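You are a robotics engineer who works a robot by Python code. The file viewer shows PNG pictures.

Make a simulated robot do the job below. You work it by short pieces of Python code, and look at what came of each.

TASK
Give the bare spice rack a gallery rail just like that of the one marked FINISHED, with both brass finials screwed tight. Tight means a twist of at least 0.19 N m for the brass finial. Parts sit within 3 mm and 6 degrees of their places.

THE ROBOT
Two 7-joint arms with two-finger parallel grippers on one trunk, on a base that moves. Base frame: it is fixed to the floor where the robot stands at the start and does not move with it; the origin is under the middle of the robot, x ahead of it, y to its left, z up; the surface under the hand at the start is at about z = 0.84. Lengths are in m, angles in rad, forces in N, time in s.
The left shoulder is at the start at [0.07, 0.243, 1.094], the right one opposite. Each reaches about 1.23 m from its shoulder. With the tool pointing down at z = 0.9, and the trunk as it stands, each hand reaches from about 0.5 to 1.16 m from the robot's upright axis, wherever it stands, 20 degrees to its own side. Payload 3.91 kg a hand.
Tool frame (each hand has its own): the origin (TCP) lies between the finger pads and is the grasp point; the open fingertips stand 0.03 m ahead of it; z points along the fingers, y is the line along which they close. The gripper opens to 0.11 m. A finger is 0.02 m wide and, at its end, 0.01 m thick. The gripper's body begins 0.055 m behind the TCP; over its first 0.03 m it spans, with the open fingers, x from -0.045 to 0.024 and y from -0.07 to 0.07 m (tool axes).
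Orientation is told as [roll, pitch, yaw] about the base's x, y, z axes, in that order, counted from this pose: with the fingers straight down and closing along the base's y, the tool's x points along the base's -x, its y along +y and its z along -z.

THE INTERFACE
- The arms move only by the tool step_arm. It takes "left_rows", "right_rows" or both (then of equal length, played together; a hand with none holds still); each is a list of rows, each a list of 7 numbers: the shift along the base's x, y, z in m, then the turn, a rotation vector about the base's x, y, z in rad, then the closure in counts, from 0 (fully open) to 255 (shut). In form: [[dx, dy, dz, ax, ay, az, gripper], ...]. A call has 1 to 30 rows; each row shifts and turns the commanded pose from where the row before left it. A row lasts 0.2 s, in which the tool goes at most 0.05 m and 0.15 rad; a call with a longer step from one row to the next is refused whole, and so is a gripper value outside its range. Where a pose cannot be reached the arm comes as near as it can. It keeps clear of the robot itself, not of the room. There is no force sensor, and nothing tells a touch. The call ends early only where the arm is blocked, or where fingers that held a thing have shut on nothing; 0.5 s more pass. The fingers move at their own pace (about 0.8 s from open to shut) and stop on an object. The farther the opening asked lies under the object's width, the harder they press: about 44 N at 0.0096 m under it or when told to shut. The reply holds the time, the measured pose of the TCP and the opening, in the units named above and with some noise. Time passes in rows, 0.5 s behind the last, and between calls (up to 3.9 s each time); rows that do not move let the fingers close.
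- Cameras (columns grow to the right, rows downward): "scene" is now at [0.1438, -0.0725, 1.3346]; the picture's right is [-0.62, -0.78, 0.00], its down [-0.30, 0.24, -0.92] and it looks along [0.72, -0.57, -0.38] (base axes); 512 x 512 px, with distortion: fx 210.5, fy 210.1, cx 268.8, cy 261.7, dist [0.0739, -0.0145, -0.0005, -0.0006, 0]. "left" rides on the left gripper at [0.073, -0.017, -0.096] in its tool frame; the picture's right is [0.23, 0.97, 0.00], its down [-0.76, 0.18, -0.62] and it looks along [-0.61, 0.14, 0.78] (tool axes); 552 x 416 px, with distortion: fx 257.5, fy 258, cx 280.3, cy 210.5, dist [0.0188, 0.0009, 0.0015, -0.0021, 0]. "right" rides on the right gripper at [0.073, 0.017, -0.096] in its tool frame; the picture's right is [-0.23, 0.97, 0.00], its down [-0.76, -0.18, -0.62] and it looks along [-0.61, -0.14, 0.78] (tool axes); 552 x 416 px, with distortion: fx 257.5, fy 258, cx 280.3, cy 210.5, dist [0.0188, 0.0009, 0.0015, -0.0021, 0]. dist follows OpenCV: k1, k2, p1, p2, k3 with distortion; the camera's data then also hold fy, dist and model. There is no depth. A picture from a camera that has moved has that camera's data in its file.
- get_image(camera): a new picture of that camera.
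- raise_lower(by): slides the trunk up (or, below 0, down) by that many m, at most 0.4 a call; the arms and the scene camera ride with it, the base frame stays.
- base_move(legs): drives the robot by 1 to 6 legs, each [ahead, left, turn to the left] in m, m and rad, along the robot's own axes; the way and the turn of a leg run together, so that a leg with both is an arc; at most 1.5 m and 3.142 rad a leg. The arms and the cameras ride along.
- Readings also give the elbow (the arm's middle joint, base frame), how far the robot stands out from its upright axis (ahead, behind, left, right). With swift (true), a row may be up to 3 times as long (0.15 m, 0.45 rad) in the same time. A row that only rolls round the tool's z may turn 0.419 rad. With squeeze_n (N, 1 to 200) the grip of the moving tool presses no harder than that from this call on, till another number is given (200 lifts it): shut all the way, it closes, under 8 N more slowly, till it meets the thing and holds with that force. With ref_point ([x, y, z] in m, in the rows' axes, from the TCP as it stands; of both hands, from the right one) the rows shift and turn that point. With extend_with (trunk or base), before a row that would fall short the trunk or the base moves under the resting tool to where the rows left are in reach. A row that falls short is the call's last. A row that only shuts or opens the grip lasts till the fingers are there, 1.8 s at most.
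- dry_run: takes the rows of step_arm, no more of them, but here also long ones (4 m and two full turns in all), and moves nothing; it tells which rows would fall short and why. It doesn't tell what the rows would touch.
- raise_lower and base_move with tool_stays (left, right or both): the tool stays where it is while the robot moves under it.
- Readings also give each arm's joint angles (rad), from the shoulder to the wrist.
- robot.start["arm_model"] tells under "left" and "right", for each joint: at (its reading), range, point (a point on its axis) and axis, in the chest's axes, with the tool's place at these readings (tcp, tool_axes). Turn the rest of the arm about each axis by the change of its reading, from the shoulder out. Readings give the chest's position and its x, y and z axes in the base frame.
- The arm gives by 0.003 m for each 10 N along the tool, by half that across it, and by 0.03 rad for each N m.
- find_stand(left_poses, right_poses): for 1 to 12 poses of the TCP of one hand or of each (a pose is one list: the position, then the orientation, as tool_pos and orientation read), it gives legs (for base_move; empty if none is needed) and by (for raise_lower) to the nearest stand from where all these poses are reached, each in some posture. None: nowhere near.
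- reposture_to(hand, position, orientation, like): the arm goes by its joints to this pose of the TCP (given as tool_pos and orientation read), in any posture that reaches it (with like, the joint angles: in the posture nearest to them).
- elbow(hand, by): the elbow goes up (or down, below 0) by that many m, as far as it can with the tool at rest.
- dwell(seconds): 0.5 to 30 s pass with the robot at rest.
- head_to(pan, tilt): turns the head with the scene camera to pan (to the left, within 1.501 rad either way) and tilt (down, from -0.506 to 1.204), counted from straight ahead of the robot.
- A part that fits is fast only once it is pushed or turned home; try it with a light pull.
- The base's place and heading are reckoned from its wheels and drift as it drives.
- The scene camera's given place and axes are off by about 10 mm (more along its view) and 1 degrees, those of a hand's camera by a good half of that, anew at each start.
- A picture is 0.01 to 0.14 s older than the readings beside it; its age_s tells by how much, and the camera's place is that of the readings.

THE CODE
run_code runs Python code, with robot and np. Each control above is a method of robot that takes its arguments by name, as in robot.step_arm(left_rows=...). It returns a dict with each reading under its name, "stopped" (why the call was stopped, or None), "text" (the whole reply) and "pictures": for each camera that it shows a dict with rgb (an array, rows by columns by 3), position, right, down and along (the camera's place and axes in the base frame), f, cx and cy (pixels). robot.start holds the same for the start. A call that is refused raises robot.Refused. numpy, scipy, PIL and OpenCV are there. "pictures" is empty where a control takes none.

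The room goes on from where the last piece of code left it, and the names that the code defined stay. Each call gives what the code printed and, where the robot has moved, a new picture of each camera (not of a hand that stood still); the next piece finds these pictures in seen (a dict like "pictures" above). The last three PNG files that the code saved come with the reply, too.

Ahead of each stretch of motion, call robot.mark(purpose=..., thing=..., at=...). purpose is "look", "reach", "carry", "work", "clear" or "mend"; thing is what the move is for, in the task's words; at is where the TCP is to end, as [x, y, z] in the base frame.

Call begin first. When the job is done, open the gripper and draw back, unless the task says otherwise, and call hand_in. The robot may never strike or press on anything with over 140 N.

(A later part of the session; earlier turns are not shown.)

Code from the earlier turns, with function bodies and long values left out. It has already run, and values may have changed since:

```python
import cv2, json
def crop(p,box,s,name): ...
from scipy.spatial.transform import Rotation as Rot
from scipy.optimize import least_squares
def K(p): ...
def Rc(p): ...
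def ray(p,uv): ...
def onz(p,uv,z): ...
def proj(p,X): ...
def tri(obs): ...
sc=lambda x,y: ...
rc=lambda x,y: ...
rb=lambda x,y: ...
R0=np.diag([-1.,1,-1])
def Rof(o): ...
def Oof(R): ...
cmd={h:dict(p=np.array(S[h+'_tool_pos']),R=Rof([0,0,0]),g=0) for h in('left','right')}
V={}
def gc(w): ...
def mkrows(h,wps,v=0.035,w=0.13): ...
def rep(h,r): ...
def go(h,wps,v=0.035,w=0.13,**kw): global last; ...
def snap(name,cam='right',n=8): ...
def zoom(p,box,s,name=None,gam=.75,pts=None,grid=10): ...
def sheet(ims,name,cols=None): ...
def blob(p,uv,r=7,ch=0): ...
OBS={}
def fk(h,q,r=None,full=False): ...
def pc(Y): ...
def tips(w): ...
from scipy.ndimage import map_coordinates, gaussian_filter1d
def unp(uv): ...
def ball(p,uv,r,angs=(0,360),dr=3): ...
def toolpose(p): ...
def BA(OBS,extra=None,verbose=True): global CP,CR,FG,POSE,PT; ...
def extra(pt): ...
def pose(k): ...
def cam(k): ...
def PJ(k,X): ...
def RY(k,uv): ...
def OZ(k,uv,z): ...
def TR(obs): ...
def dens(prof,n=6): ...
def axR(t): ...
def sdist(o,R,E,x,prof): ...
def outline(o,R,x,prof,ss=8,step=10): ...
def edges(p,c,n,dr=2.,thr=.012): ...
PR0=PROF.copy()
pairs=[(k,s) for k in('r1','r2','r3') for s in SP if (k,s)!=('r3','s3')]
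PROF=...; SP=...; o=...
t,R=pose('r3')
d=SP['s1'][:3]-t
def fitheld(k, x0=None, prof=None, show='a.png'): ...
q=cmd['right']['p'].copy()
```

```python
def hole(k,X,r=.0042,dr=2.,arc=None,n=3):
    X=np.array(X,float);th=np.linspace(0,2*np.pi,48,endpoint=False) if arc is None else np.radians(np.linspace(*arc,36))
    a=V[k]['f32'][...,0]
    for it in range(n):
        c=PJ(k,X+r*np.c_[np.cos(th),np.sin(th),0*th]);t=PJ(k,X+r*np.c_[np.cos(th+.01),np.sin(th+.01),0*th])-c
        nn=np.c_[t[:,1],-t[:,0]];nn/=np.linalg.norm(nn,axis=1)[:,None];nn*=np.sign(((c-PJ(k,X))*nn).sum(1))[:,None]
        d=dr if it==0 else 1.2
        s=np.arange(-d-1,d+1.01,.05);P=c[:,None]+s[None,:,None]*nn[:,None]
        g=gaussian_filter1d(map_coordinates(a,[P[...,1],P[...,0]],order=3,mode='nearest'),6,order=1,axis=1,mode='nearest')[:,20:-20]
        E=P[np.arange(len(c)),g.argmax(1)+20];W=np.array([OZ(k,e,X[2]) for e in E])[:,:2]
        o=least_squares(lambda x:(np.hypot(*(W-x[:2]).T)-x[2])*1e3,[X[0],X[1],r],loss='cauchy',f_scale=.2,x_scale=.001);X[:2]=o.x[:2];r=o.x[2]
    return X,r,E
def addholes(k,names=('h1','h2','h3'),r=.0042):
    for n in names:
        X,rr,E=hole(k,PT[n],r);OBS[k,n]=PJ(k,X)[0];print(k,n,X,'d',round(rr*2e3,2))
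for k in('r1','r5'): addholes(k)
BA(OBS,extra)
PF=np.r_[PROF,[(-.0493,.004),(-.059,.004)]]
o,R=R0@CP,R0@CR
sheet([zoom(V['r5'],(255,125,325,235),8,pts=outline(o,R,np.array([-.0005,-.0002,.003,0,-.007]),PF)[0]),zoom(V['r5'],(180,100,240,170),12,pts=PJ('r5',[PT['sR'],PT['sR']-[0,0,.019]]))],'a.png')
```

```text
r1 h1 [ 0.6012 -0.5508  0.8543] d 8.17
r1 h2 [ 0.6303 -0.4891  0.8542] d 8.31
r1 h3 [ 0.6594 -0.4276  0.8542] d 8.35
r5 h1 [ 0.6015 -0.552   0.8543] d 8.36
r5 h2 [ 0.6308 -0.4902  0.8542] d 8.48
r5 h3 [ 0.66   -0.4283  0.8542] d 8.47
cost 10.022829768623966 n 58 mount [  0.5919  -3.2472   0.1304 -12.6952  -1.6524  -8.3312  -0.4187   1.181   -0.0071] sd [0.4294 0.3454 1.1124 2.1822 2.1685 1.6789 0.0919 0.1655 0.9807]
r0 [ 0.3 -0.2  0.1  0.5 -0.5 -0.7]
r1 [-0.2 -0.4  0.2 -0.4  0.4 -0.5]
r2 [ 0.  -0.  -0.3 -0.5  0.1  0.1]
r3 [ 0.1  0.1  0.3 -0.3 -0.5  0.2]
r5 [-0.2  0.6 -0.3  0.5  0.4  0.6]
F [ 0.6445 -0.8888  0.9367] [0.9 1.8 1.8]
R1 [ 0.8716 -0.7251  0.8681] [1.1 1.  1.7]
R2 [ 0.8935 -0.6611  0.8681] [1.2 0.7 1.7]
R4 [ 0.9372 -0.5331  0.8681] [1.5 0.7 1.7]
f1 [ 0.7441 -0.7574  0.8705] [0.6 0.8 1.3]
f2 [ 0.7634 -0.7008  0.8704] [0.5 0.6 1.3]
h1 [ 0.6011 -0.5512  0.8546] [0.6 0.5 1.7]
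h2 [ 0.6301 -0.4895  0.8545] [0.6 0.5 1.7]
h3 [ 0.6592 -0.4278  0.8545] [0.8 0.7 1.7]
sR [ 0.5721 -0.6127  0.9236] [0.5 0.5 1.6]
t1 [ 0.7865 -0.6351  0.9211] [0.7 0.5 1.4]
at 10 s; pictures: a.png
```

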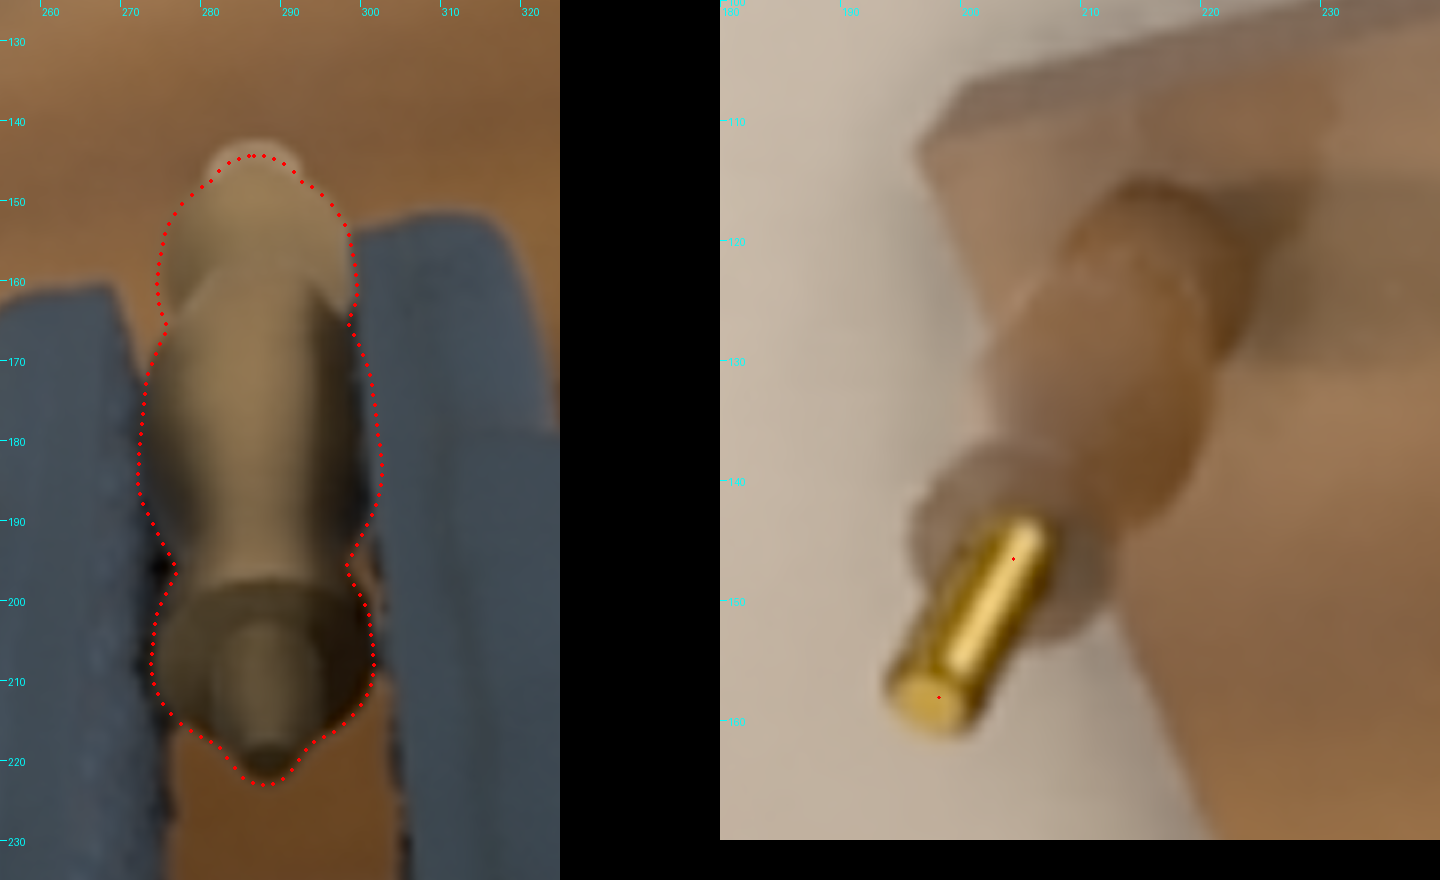

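```python
OBS['r5','sR']=np.array([197.4,158.7])
PF=np.r_[PROF,[(-.0493,.004),(-.0615,.004)]]
def fitheld(k,z0=.003,prof=None,show='a.png',x0=None):
    prof=PF if prof is None else prof
    o,R=R0@CP,R0@CR;x=np.array([-.0005,0,z0,0,0.]) if x0 is None else np.array(x0,float)
    for it in range(4):
        c,n=outline(o,R,x,prof);m=~((c[:,0]>292)&(c[:,1]>153)&(c[:,1]<195));E=edges(V[k],c[m],n[m],dr=3 if it<2 else 1.2)
        s=least_squares(lambda x:np.r_[sdist(o,R,E,np.r_[x[:2],z0,x[3:]],prof),x[3:]*5,x[2]-z0],x,loss='cauchy',f_scale=.3,x_scale=[.001]*3+[.02]*2);x=s.x;x[2]=z0
    tip=x[:3]+axR(x[3:])@[0,0,prof[-1][0]]
    print('held',x*1e3,'tip',tip*1e3,np.median(abs(s.fun)),len(E))
    if show: zoom(V[k],(235,105,345,245),7,show,pts=outline(o,R,x,prof)[0],gam=.65)
    return x,R0@tip
H,tip=fitheld('r5',show=None)
t,R=pose('r5');w=t+R@tip;d=PT['h1']+[0,0,.010]-w;print(d)
r=go('right',[(cmd['right']['p']+d+[0,0,.015],None,None,.03),(cmd['right']['p']+d+[0,0,.001],None,None,.015)])
snap('r6');addholes('r6',('h2','h3'));BA(OBS,extra,False)
H,tip=fitheld('r6');t,R=pose('r6');w=t+R@tip;print('tip',w,'hole',PT['h1'],(PT['h1']-w)*1e3)
th=np.linspace(0,2*np.pi,24);circ=np.c_[np.cos(th),np.sin(th),0*th]
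zoom(V['r6'],(260,120,315,175),16,'b.png',pts=PJ('r6',PT['h1']+.0042*circ))
```

```text
held [-1.1021 -0.0663  3.     -4.8845 -4.7902] tip [ -0.8017   0.2283 -58.4986] 0.26575742014506376 99
[ 0.0011  0.0022 -0.0737]
t 11.3 stop None pos [ 0.6022 -0.5505  0.9216] ori [-0.001, 0.0, -0.45] w 0.0145 | err mm [-1.9  0.3 -0.7] mrad [-0.9  0.4 -3. ] q [-0.269, 2.047, 0.016, 2.046, 1.874, -1.127, 0.925]
r6 h2 [ 0.6301 -0.4891  0.8545] d 8.58
r6 h3 [ 0.6595 -0.4272  0.8545] d 8.59
cost 11.875300563850784 n 64 mount [  0.5768  -3.282    0.1314 -12.5607  -1.4612  -8.2784  -0.4201   1.1783  -0.0042] sd [0.4215 0.327  1.111  2.0891 2.0629 1.5706 0.0918 0.1654 0.9807]
held [-0.8447 -0.0791  3.      0.2883 -5.5252] tip [ -0.8624   0.2607 -58.4991] 0.23690622316590498 95
tip [ 0.6021 -0.5505  0.8635] hole [ 0.6009 -0.551   0.8551] [-1.2589 -0.4796 -8.3557]
at 11 s; pictures: scene, right, a.png, b.png
```

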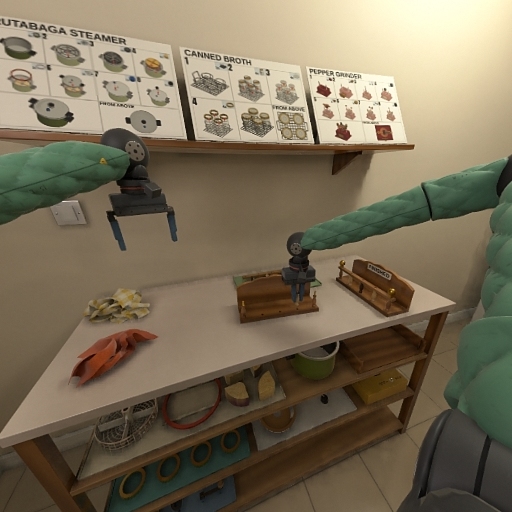

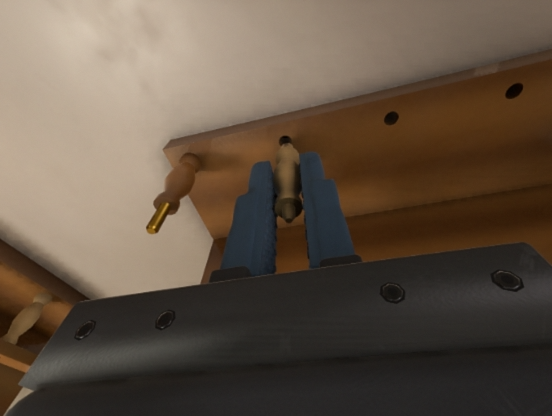

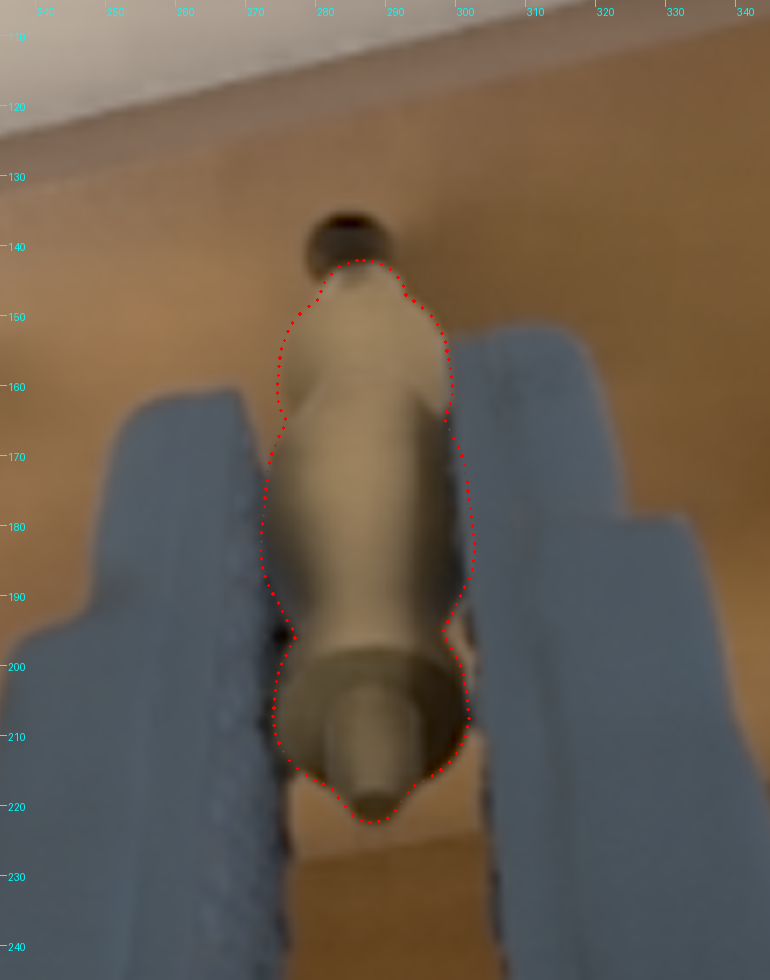

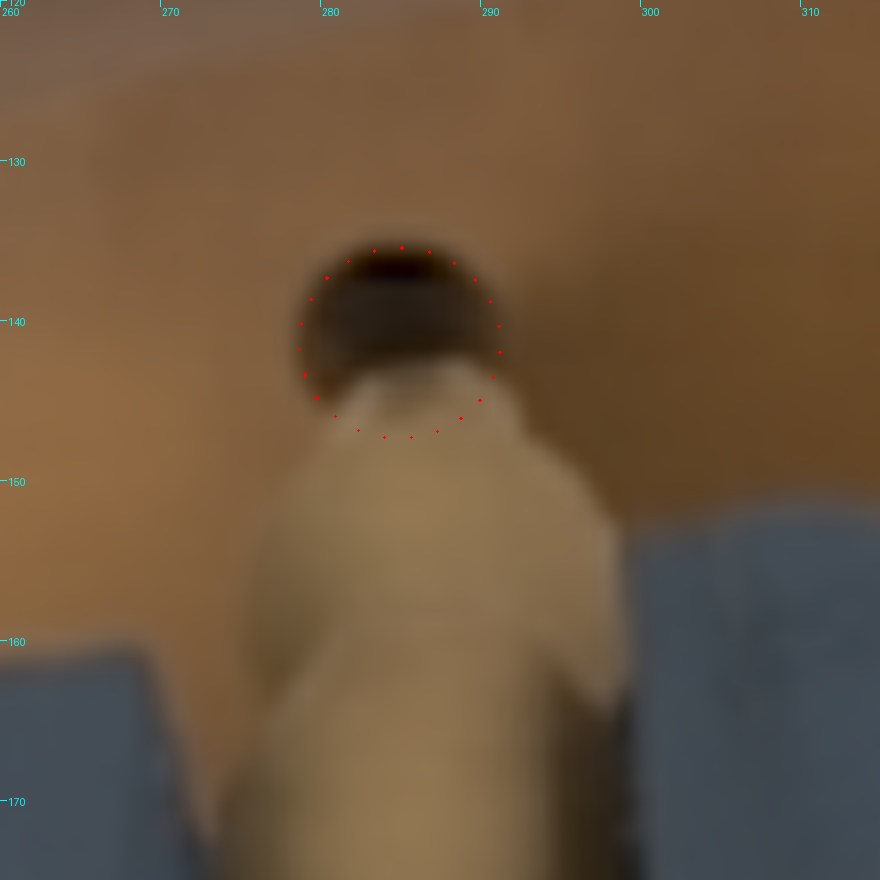

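```python
q=cmd['right']['p']+[-.0013,-.0006,0]
r=go('right',[(q+[0,0,-.004],None,None),(q+[0,0,-.014],None,None,.0034)])
def chk(k,hn,others,z0=.003):
    global H,tip,w
    snap(k);addholes(k,others);BA(OBS,extra,False)
    H,tip=fitheld(k,z0);t,R=pose(k);w=t+R@tip;print('tcp',t,'tip',w,'hole',PT[hn],(PT[hn]-w)*1e3)
chk('r7','h1',('h2','h3'))
```

```text
t 12.5 stop None pos [ 0.6047 -0.5499  0.9154] ori [-0.006, 0.0, -0.447] w 0.0145 | err mm [1.9 1.5 7.1] mrad [-5.4  2.6 -0. ] q [-0.29, 2.049, 0.019, 2.046, 1.866, -1.112, 0.93]
r7 h2 [ 0.6308 -0.4905  0.8551] d 8.53
r7 h3 [ 0.6599 -0.4289  0.8551] d 8.57
cost 14.543874600436832 n 68 mount [  0.6826  -3.2142   0.1699 -13.4248  -1.7035  -8.5434  -0.4132   1.1826  -0.0166] sd [0.4172 0.3174 1.1103 2.0389 2.0079 1.5149 0.0918 0.1654 0.9807]
held [-0.7946  0.0313  3.      1.6776  0.1812] tip [ -0.8977   0.0201 -58.4999] 0.29407014214202565 99
tcp [ 0.6035 -0.5497  0.9157] tip [ 0.6026 -0.5495  0.8572] hole [ 0.601  -0.5512  0.8555] [-1.5816 -1.668  -1.6599]
at 12 s; pictures: scene, right, a.png
```

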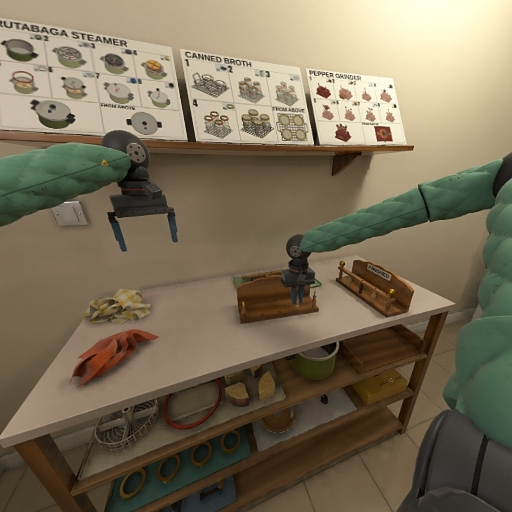

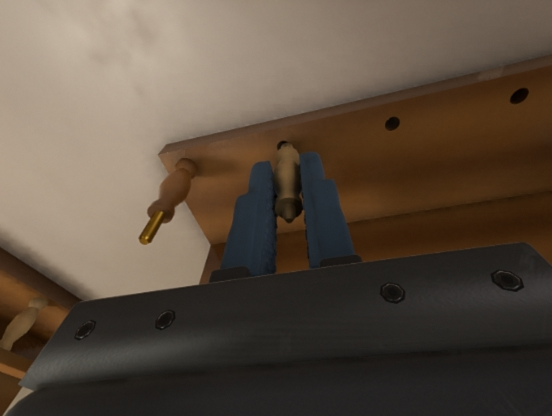

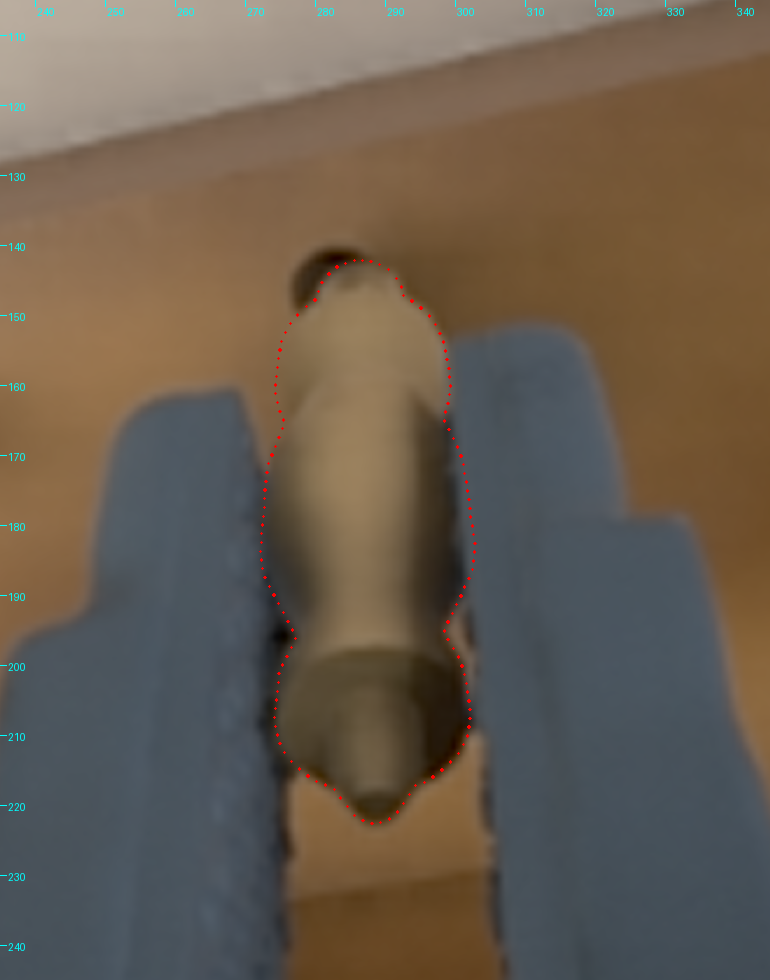

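```python
robot.mark(purpose='mend',thing='light spindle',at=[0.602,-0.5514,0.912])
q=cmd['right']['p'].copy()
r=go('right',[(q+[-.0005,-.0006,.005],None,None),(q+[-.0014,-.0019,.005],None,None,.001)])
chk('r8','h1',('h2','h3'))
```

```text
t 13.6 stop None pos [ 0.602  -0.5521  0.915 ] ori [-0.004, 0.002, -0.447] w 0.0145 | err mm [0.6 1.2 1.7] mrad [-2.7  3.5  0. ] q [-0.276, 2.044, 0.009, 2.049, 1.864, -1.115, 0.929]
r8 h2 [ 0.6306 -0.4902  0.8555] d 8.5
r8 h3 [ 0.6596 -0.4286  0.8555] d 8.57
cost 15.310758468740026 n 72 mount [  0.7297  -3.195    0.1971 -13.8111  -1.7487  -8.6067  -0.4106   1.1832  -0.0165] sd [0.4146 0.3116 1.1099 2.0097 1.974  1.4812 0.0918 0.1653 0.9807]
held [-0.8415  0.0078  3.     -2.8192 -1.928 ] tip [ -0.6681   0.1264 -58.4996] 0.2468459445209492 98
tcp [ 0.6016 -0.5517  0.9151] tip [ 0.6009 -0.5514  0.8566] hole [ 0.601  -0.5512  0.8558] [ 0.1509  0.1636 -0.8642]
at 14 s; pictures: scene, a.png
```

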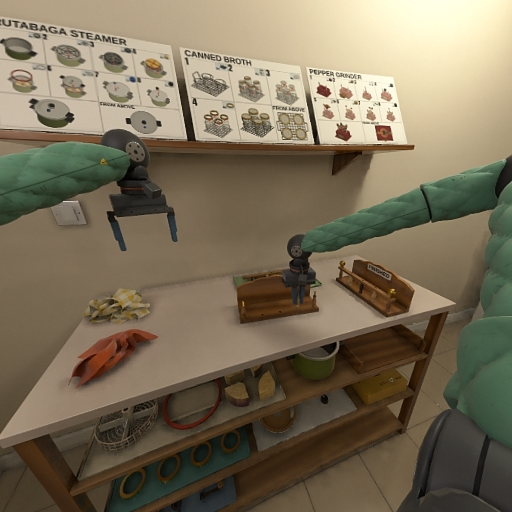

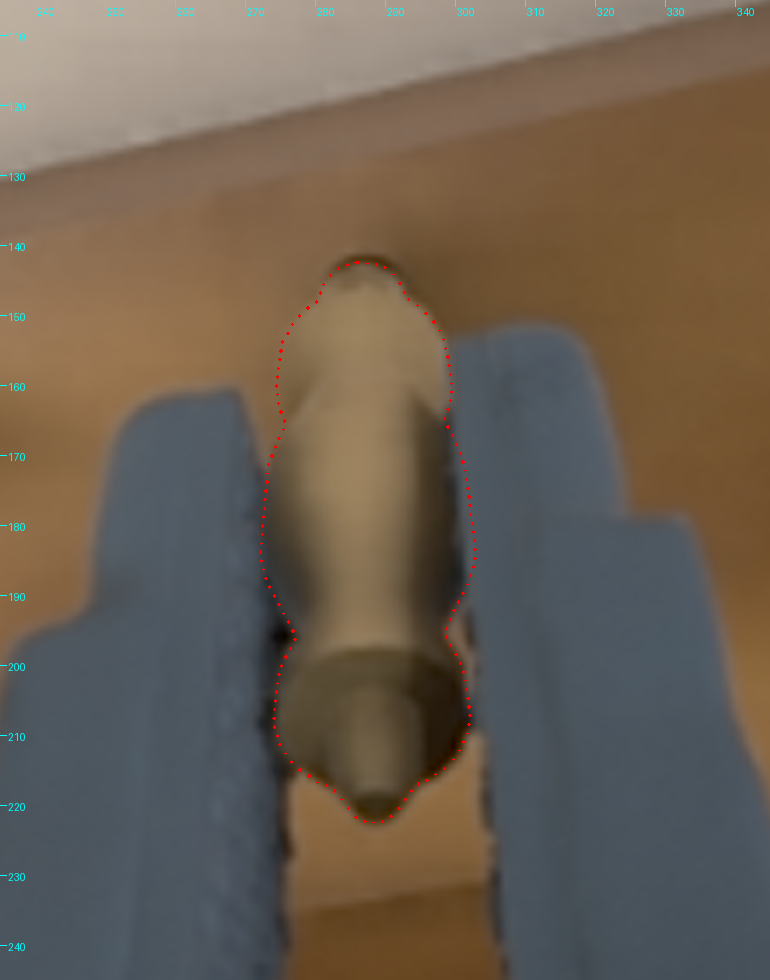

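```python
robot.mark(purpose='work',thing='light spindle',at=[0.6016,-0.5517,0.902])
q=cmd['right']['p'].copy()
r=go('right',[(q+[0,0,-.007],None,None,.002)])
chk('r9','h1',('h2','h3'))
```

```text
t 14.7 stop None pos [ 0.6016 -0.5517  0.9085] ori [0.0, -0.001, -0.446] w 0.0145 | err mm [0.2 1.6 2.2] mrad [-0.4 -0.9  1. ] q [-0.283, 2.04, 0.005, 2.053, 1.852, -1.105, 0.934]
r9 h2 [ 0.6305 -0.4899  0.8558] d 8.51
r9 h3 [ 0.6596 -0.4284  0.8557] d 8.55
cost 15.700972540639077 n 76 mount [  0.7604  -3.1989   0.2126 -14.0478  -1.6852  -8.5554  -0.4096   1.1828  -0.0201] sd [0.4121 0.3065 1.1097 1.9844 1.9438 1.4543 0.0918 0.1653 0.9807]
held [-0.8601 -0.0141  3.     -2.9742 -3.0051] tip [ -0.6771   0.1707 -58.4995] 0.2680066808494712 90
tcp [ 0.601  -0.5516  0.908 ] tip [ 0.6005 -0.5512  0.8495] hole [ 0.601  -0.5512  0.856 ] [ 0.496  -0.0257  6.51  ]
at 15 s; pictures: scene, right, a.png
```

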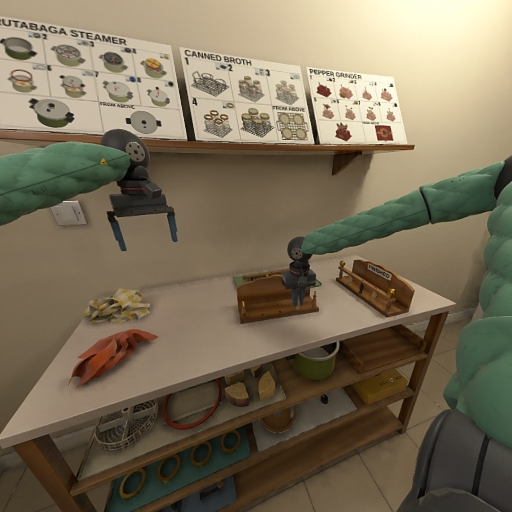

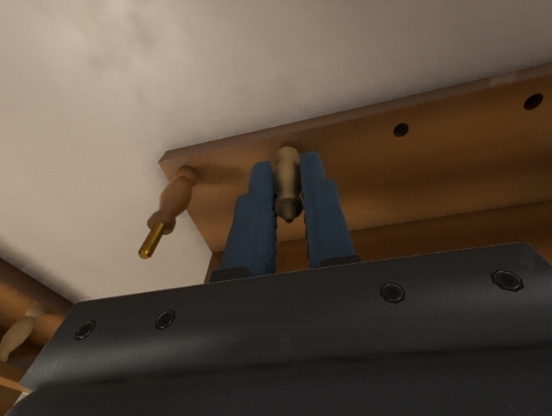

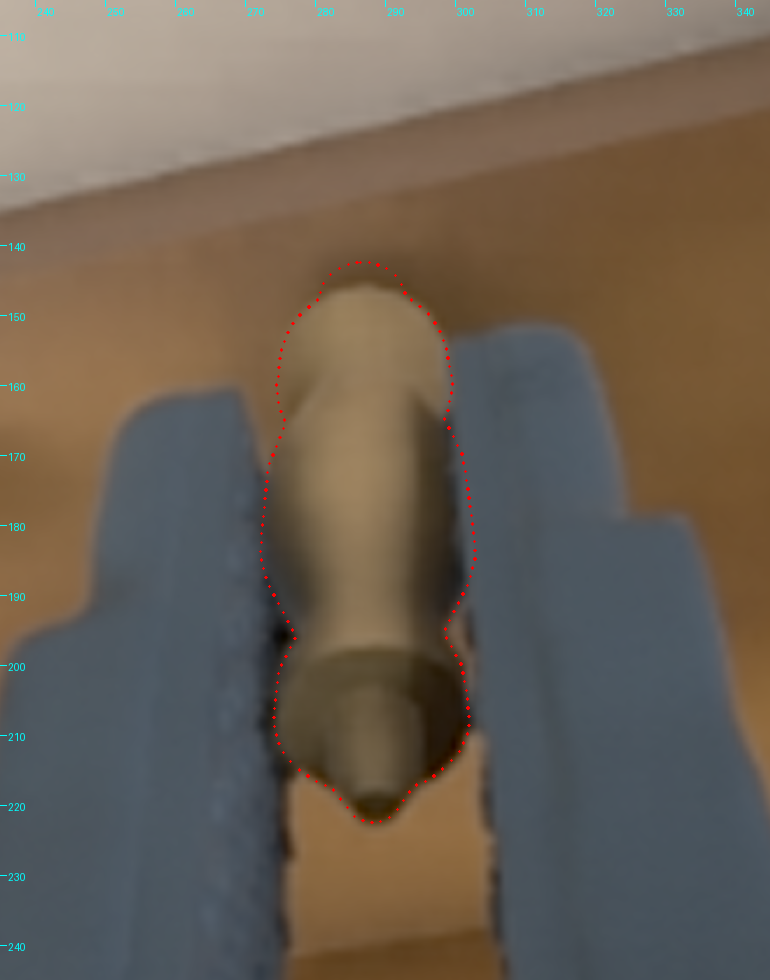

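```python
q=cmd['right']['p'].copy()
r=go('right',[(q+[.0002,0,-.012],None,None,.003)])
chk('r10','h1',('h2','h3'))
POST=np.array([(.019,.003),(0,.003),(0,.0075),(-.003,.0075)])
zoom(V['r10'],(115,150,225,280),8,'b.png',gam=.6,pts=outline(*cam('r10'),np.r_[PT['sR'][:2],.906,0,0],POST)[0])
```

```text
t 15.9 stop None pos [ 0.5999 -0.5515  0.9037] ori [-0.002, -0.002, -0.449] w 0.0145 | err mm [-1.7  1.8  9.4] mrad [-2.7 -0.9 -2. ] q [-0.295, 2.037, 0.007, 2.051, 1.841, -1.094, 0.939]
r10 h2 [ 0.6294 -0.4903  0.856 ] d 8.52
r10 h3 [ 0.6581 -0.429   0.856 ] d 8.55
cost 16.36396490862575 n 80 mount [  0.7352  -3.1617   0.2036 -13.9065  -1.9316  -8.7511  -0.4096   1.1836  -0.0167] sd [0.4097 0.3022 1.1097 1.9623 1.9181 1.433  0.0918 0.1653 0.9807]
held [-0.9102  0.0237  3.     -5.7555 -2.8188] tip [ -0.5562   0.1971 -58.4987] 0.22133478538408202 90
tcp [ 0.6007 -0.5514  0.903 ] tip [ 0.6004 -0.5512  0.8445] hole [ 0.601  -0.5513  0.8559] [ 0.562  -0.0675 11.4158]
at 16 s; pictures: scene, right, a.png, b.png
```

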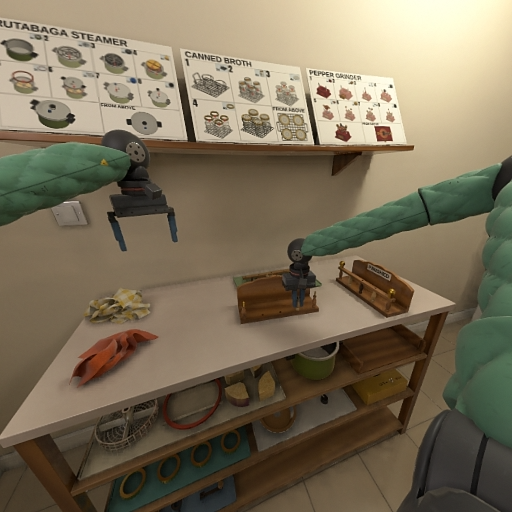

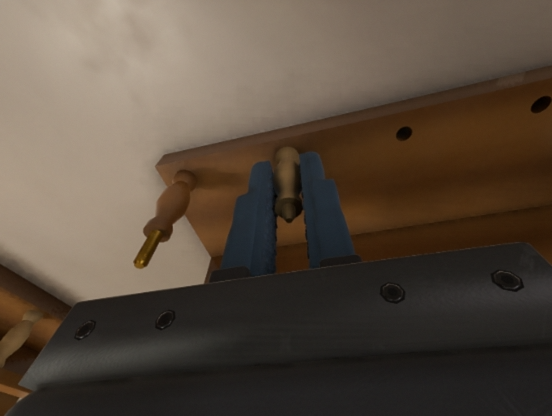

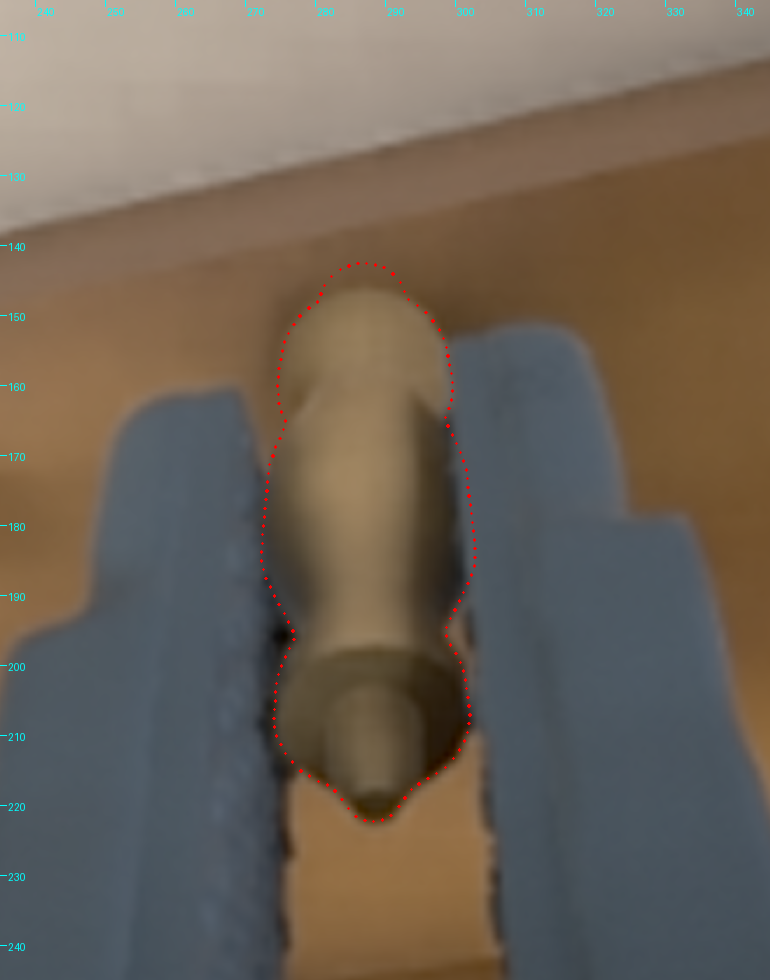

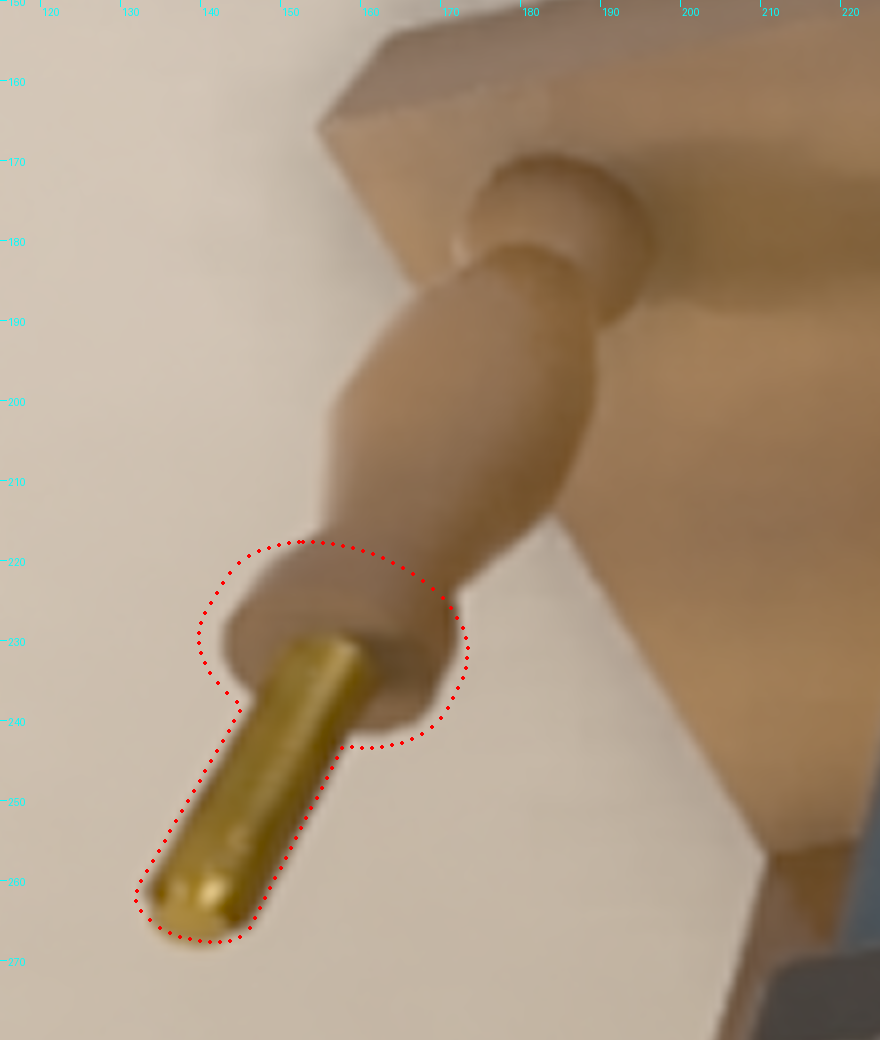

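```python
q=cmd['right']['p'].copy()
r=go('right',[([q[0]+.0005,q[1]+.0005,.9055],None,None,.004)])
snap('r11')
def rel(k,k0,names):
    for n in names:
        X,rr,E=hole(k,PT[n]);print(n,'px shift',PJ(k,X)[0]-OBS[k0,n],X)
rel('r11','r10',('h2','h3'));print(toolpose(V['r11'])[0],'per 5mm',OBS['r9','h2']-OBS['r10','h2'],OBS['r9','h3']-OBS['r10','h3']);fitheld('r11',show=None)
```

```text
t 16.9 stop None pos [ 0.6015 -0.5507  0.9075] ori [-0.005, 0.002, -0.447] w 0.0145 | err mm [-0.6  2.1  2. ] mrad [-3.6  4.   0. ] q [-0.29, 2.04, 0.01, 2.053, 1.85, -1.107, 0.937]
h2 px shift [-3.7998 -2.1085] [ 0.6302 -0.49    0.8559]
h3 px shift [-7.2565 -1.3462] [ 0.6591 -0.4284  0.8558]
[ 0.6013 -0.5507  0.9072] per 5mm [-3.0872 -3.6455] [-7.5526 -2.7603]
held [-0.9397  0.0261  3.     -8.3978 -1.9029] tip [ -0.4232   0.1432 -58.4977] 0.26658048779213583 94
at 17 s; pictures: scene, right
```

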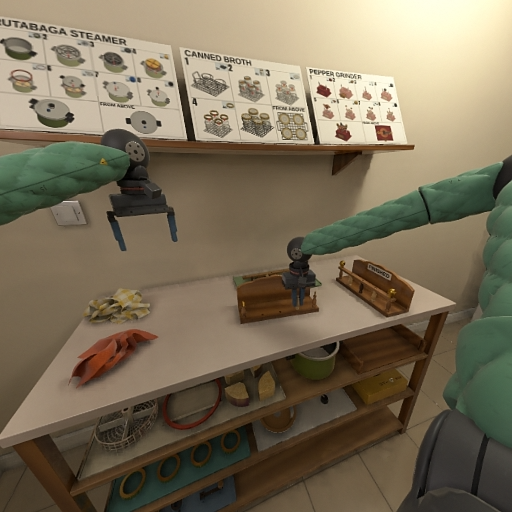

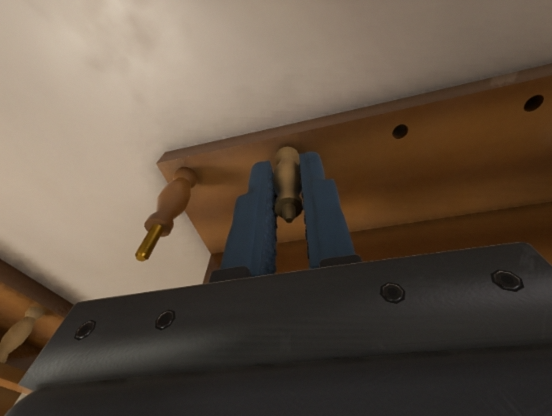

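```python
robot.mark(purpose='work',thing='light spindle',at=[0.601,-0.5513,0.903])
q=cmd['right']['p'].copy()
r=go('right',[([q[0],q[1]-.0004,.9125],None,None,.004),([q[0],q[1]-.0004,.9003],None,None,.0035)])
chk('r12','h1',('h2','h3'))
print(OBS['r12','h2']-OBS['r10','h2'],OBS['r12','h3']-OBS['r10','h3'])
```

```text
t 18.5 stop None pos [ 0.601  -0.552   0.9038] ori [-0.003, 0.002, -0.447] w 0.0145 | err mm [-1.1  1.2  3.5] mrad [-1.8  3.1  0. ] q [-0.298, 2.037, 0.012, 2.051, 1.847, -1.101, 0.937]
r12 h2 [ 0.6301 -0.4911  0.8559] d 8.54
r12 h3 [ 0.6591 -0.4295  0.8558] d 8.59
cost 18.938125650488285 n 84 mount [  0.7553  -3.0889   0.2239 -14.1788  -2.318   -9.0681  -0.407    1.1843  -0.0158] sd [0.4083 0.2992 1.1095 1.946  1.9002 1.4183 0.0918 0.1653 0.9807]
held [-0.9033  0.0135  3.     -6.8146 -3.6835] tip [ -0.4842   0.2401 -58.4982] 0.21930090696959723 84
tcp [ 0.6016 -0.5517  0.9034] tip [ 0.6011 -0.5514  0.8449] hole [ 0.601  -0.5514  0.856 ] [-0.1103 -0.0618 11.1283]
[-0.7218 -0.8591] [-0.5633 -0.7531]
at 19 s; pictures: scene, right, a.png
```

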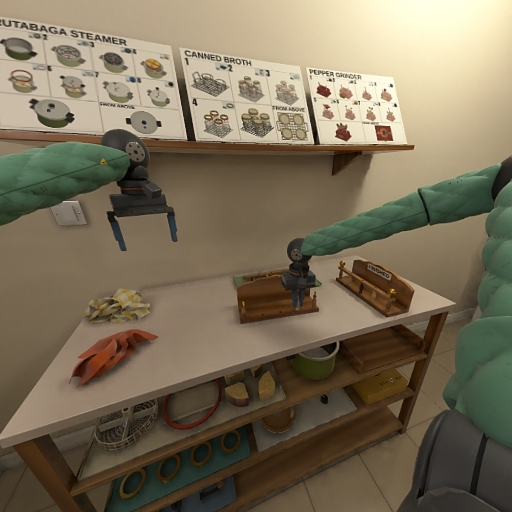

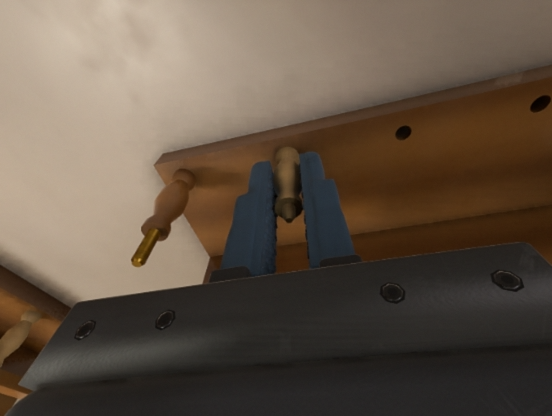

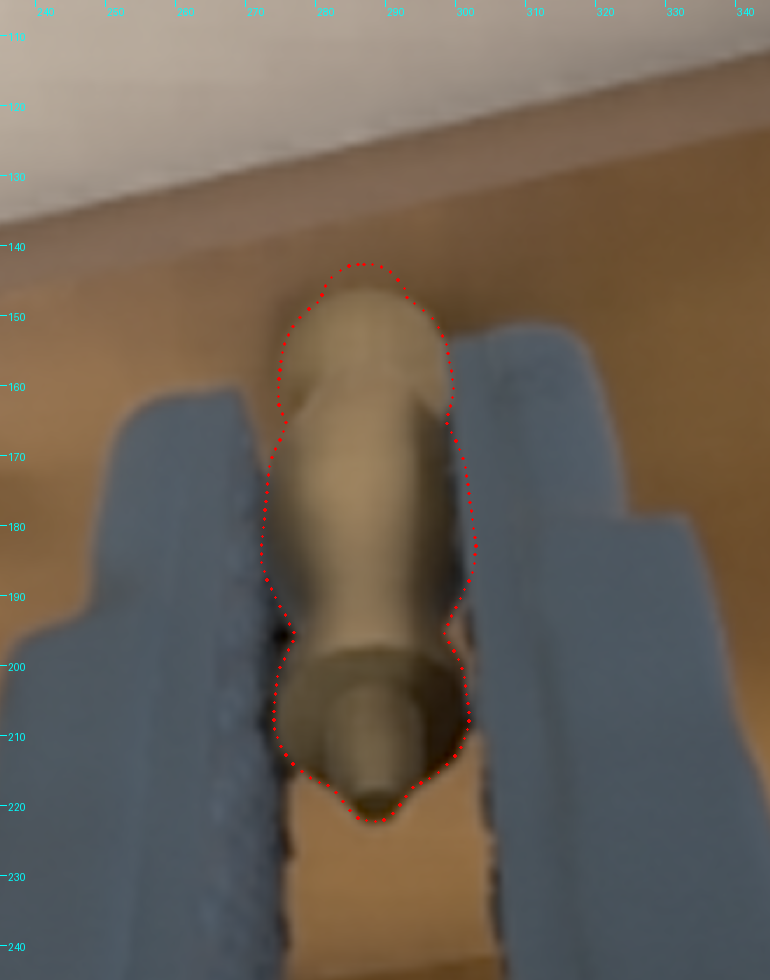

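```python
robot.mark(purpose='clear',thing='light spindle',at=[0.602,-0.553,0.96])
q=cmd['right']['p'].copy()
r=go('right',[(None,None,gc(.035)),(q+[0,0,.02],None,None),(q+[0,0,.06],None,None,.04)])
snap('r13')
robot.mark(purpose='reach',thing='dark spindle',at=[0.8324,-0.5017,0.91])
g=np.array([.8324+.0032,-.5017-.002,0])
r=go('right',[([.62,-.549,1.0],None,None,.048),([.66,-.54,1.02],None,None,.048),([.78,-.514,1.02],None,None,.045),([.82,-.506,1.0],None,None,.048),(g+[0,0,.965],None,None,.04),(g+[0,0,.925],None,None,.02),(g+[0,0,.91],None,None,.0075)])
snap('r14')
def fitw(ks,x0,prof=None,fixz=True,lean=5,dr=3,mask=None):
    prof=PROF if prof is None else prof;x=np.array(x0,float);z0=x[2]
    for it in range(5):
        Es=[]
        for k in ks:
            c,n=outline(*cam(k),x,prof)
            if mask: m=mask(k,c);c,n=c[m],n[m]
            Es.append(edges(V[k],c,n,dr=dr if it<3 else 1.2))
        s=least_squares(lambda x:np.concatenate([sdist(*cam(k),E,np.r_[x[:2],z0 if fixz else x[2],x[3:]*(lean>0)],prof) for k,E in zip(ks,Es)]+[x[3:]*max(lean,1),[x[2]-z0]]),x,loss='cauchy',f_scale=.5 if it<3 else .3,x_scale=[.001]*3+[.02]*2);x=s.x
    print('fit',x*1e3,round(np.median(abs(s.fun)),2),[len(E) for E in Es]);return x
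def showfit(k,x,prof=None,name=None,s=6):
    prof=PROF if prof is None else prof;c=outline(*cam(k),x,prof)[0];lo=c.min(0).astype(int)-15;hi=c.max(0).astype(int)+15
    return zoom(V[k],(lo[0],lo[1],hi[0],hi[1]),s,name,pts=c,gam=.6)
x=fitw(['r14'],SP['s3']+[0,0,.0003,0,0]);showfit('r14',x,name='a.png');t,R=pose('r14');print(t,(x[:3]+axR(x[3:])@[0,0,-.025]-t)*1e3)
```

```text
t 20.0 stop None pos [ 0.6013 -0.5498  0.9637] ori [-0.001, 0.005, -0.446] w 0.0347 | err mm [-0.8  3.4  3.4] mrad [1.3 4.9 1. ] q [-0.197, 2.058, 0.014, 2.042, 1.923, -1.187, 0.904]
t 22.7 stop None pos [ 0.8333 -0.5028  0.9125] ori [-0.001, 0.005, -0.446] w 0.0347 | err mm [-2.3  0.9  2.5] mrad [1.3 4.9 1. ] q [-0.833, 2.374, 0.403, 1.55, 2.166, -1.056, 0.763]
fit [ 833.2547 -502.8375  912.7677   -2.0628    6.6336] 0.28 [130]
[ 0.8343 -0.5031  0.9124] [ -0.9776   0.0576 -24.6327]
at 23 s; pictures: scene, right, a.png
```

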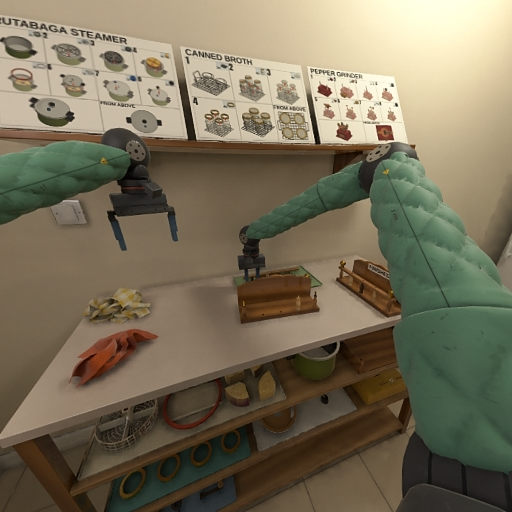

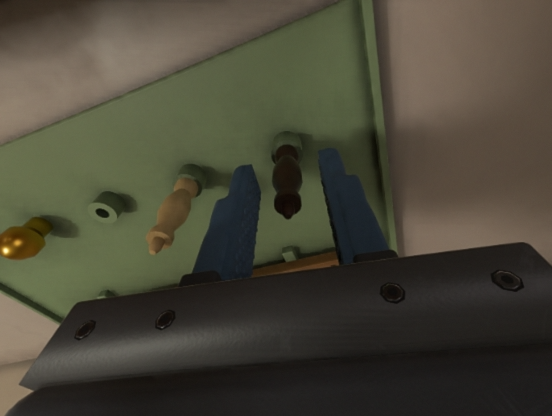

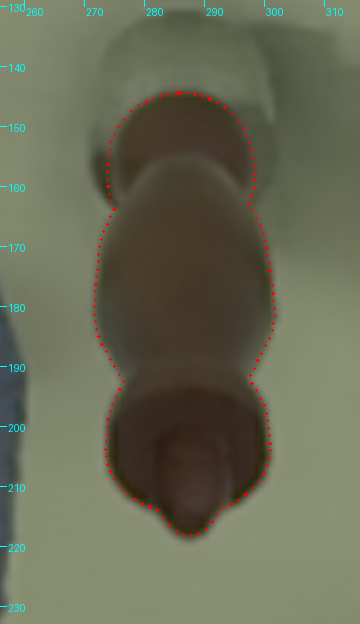

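```python
q=cmd['right']['p']+[-.0005,0,-.0025]
r=go('right',[(q,None,gc(.026)),(None,None,255)])
snap('r15');z0=.9128-toolpose(V['r15'])[0][2];print('z0',z0);H,tip=fitheld('r15',z0,PROF,None)
assert 0.012<r['right_width']<0.018
robot.mark(purpose='carry',thing='dark spindle',at=[0.630,-0.4896,0.903])
def carry(q,g,ztop=1.04):
    d=g-q;d[2]=0;L=np.linalg.norm(d);u=d/L;P=lambda s,z:np.r_[(q+u*s)[:2],z]
    return [(q+[0,0,.025],None,None,.0125),(P(.005,q[2]+.06),None,None,.045),(P(.025,ztop-.03),None,None,.049),(P(.062,ztop-.002),None,None,.049),(P(L-.05,ztop),None,None,.048),(P(L-.016,ztop-.015),None,None,.045),(P(L,ztop-.05),None,None,.045),(g+[0,0,.025],None,None,.03),(g+[0,0,.006],None,None,.02),(g,None,None,.006)]
g=np.r_[PT['h2'][:2]+[.001+.0007,-.0015-.0003],.919]
r=go('right',carry(q,g))
def chk2(k,hn,others,z0,arc=True):
    global H,tip,w,dd
    snap(k);addholes(k,others)
    if arc:
        X,rr,E=hole(k,PT[hn],.00425,dr=3,arc=(180-26-85,180-26+85));print('arc',X,rr*2e3)
    if others:
        if arc and abs(rr-.00425)<.0004: OBS[k,hn]=PJ(k,X)[0]
        BA(OBS,extra,False);X=PT[hn]
    H,tip=fitheld(k,z0,show=None);t,R=pose(k);w=t+R@tip;dd=X-w;print('tcp',t,'tip',w,'hole',X,dd*1e3)
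    zoom(V[k],(255,125,325,230),9,'a.png',pts=np.r_[PJ(k,X+.00425*circ),outline(R0@CP,R0@CR,H,PF)[0]],gam=.55)
chk2('r16','h2',('h3',),z0)
```

```text
t 23.4 stop None pos [ 0.8324 -0.5012  0.9099] ori [-0.001, 0.006, -0.446] w 0.0144 | err mm [-2.7  2.5  2.4] mrad [1.7 5.8 1. ] q [-0.834, 2.374, 0.403, 1.553, 2.166, -1.052, 0.764]
z0 0.0036159395290656926
held [ -0.0746  -0.157    3.6159 -14.2624 -10.8713] tip [  0.6271   0.3779 -45.5795] 0.20558058429369652 96
t 26.6 stop None pos [ 0.6287 -0.4914  0.9212] ori [-0.001, 0.006, -0.446] w 0.0144 | err mm [-2.8  0.5  2.2] mrad [1.7 5.8 1. ] q [-0.422, 2.157, 0.145, 2.054, 1.93, -1.047, 1.005]
r16 h3 [ 0.6588 -0.4294  0.856 ] d 8.51
arc [ 0.6299 -0.4906  0.856 ] 8.389684814236698
cost 19.44191813061997 n 88 mount [  0.7487  -3.0456   0.2447 -14.2418  -2.5966  -9.0883  -0.4078   1.1823  -0.0086] sd [0.4079 0.2913 1.109  1.9381 1.8521 1.3922 0.0918 0.1652 0.9806]
held [ 0.1123 -0.0772  3.6159 -6.0725 -7.226 ] tip [  0.4858   0.3672 -57.8813] 0.2671912466719095 95
tcp [ 0.6296 -0.4915  0.921 ] tip [ 0.6299 -0.4913  0.8631] hole [ 0.6298 -0.4902  0.8561] [-0.136   1.0531 -6.9792]
at 27 s; pictures: scene, right, a.png
```

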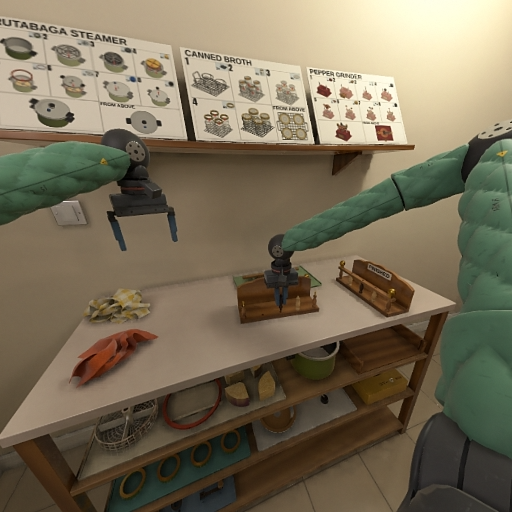

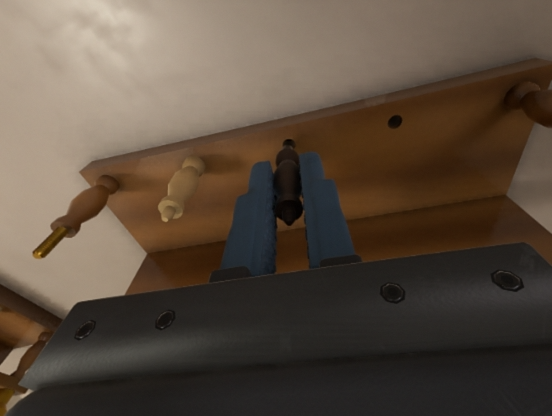

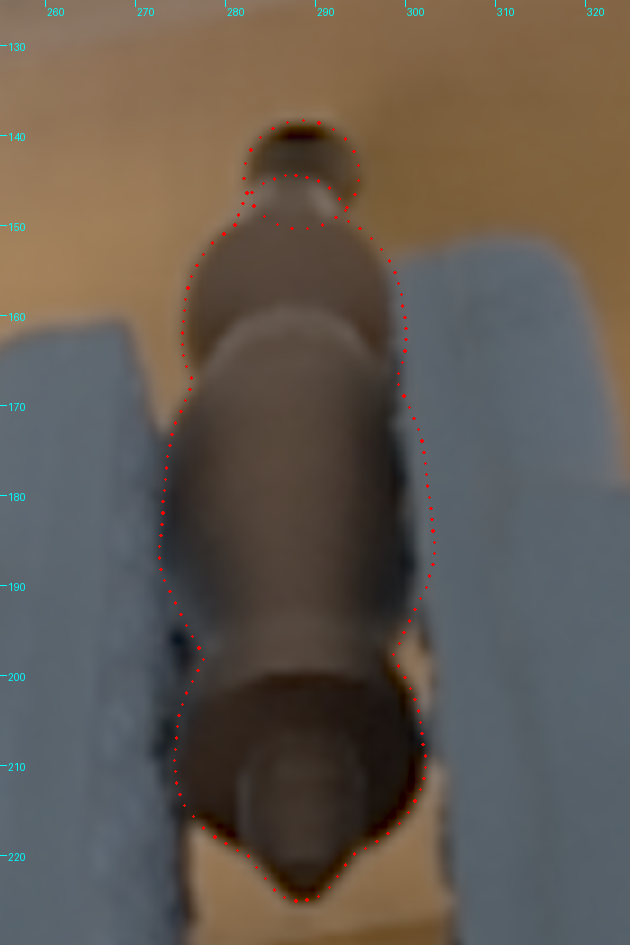

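```python
q=cmd['right']['p'].copy()
r=go('right',[(q+[-.0002,.0005,-.008],None,None,.003)])
chk2('r17','h2',('h3',),z0,arc=False)
```

```text
t 27.4 stop None pos [ 0.6285 -0.4895  0.9132] ori [-0.001, 0.006, -0.446] w 0.0144 | err mm [-2.8  1.9  2.2] mrad [1.7 5.8 1. ] q [-0.436, 2.159, 0.147, 2.058, 1.922, -1.035, 1.014]
r17 h3 [ 0.6574 -0.4293  0.8561] d 8.47
cost 21.209631967812992 n 90 mount [  0.7157  -3.0284   0.2274 -14.0341  -2.6914  -9.5146  -0.407    1.181   -0.0134] sd [0.4074 0.29   1.1088 1.9335 1.8441 1.3735 0.0917 0.1652 0.9806]
held [ -0.0044  -0.0468   3.6159 -13.0089  -4.7917] tip [  0.7957   0.2479 -57.8782] 0.2937497514888578 96
tcp [ 0.6299 -0.4896  0.9138] tip [ 0.6304 -0.4896  0.8559] hole [ 0.6296 -0.4903  0.8561] [-0.8315 -0.6923  0.2567]
at 27 s; pictures: scene, right, a.png
```

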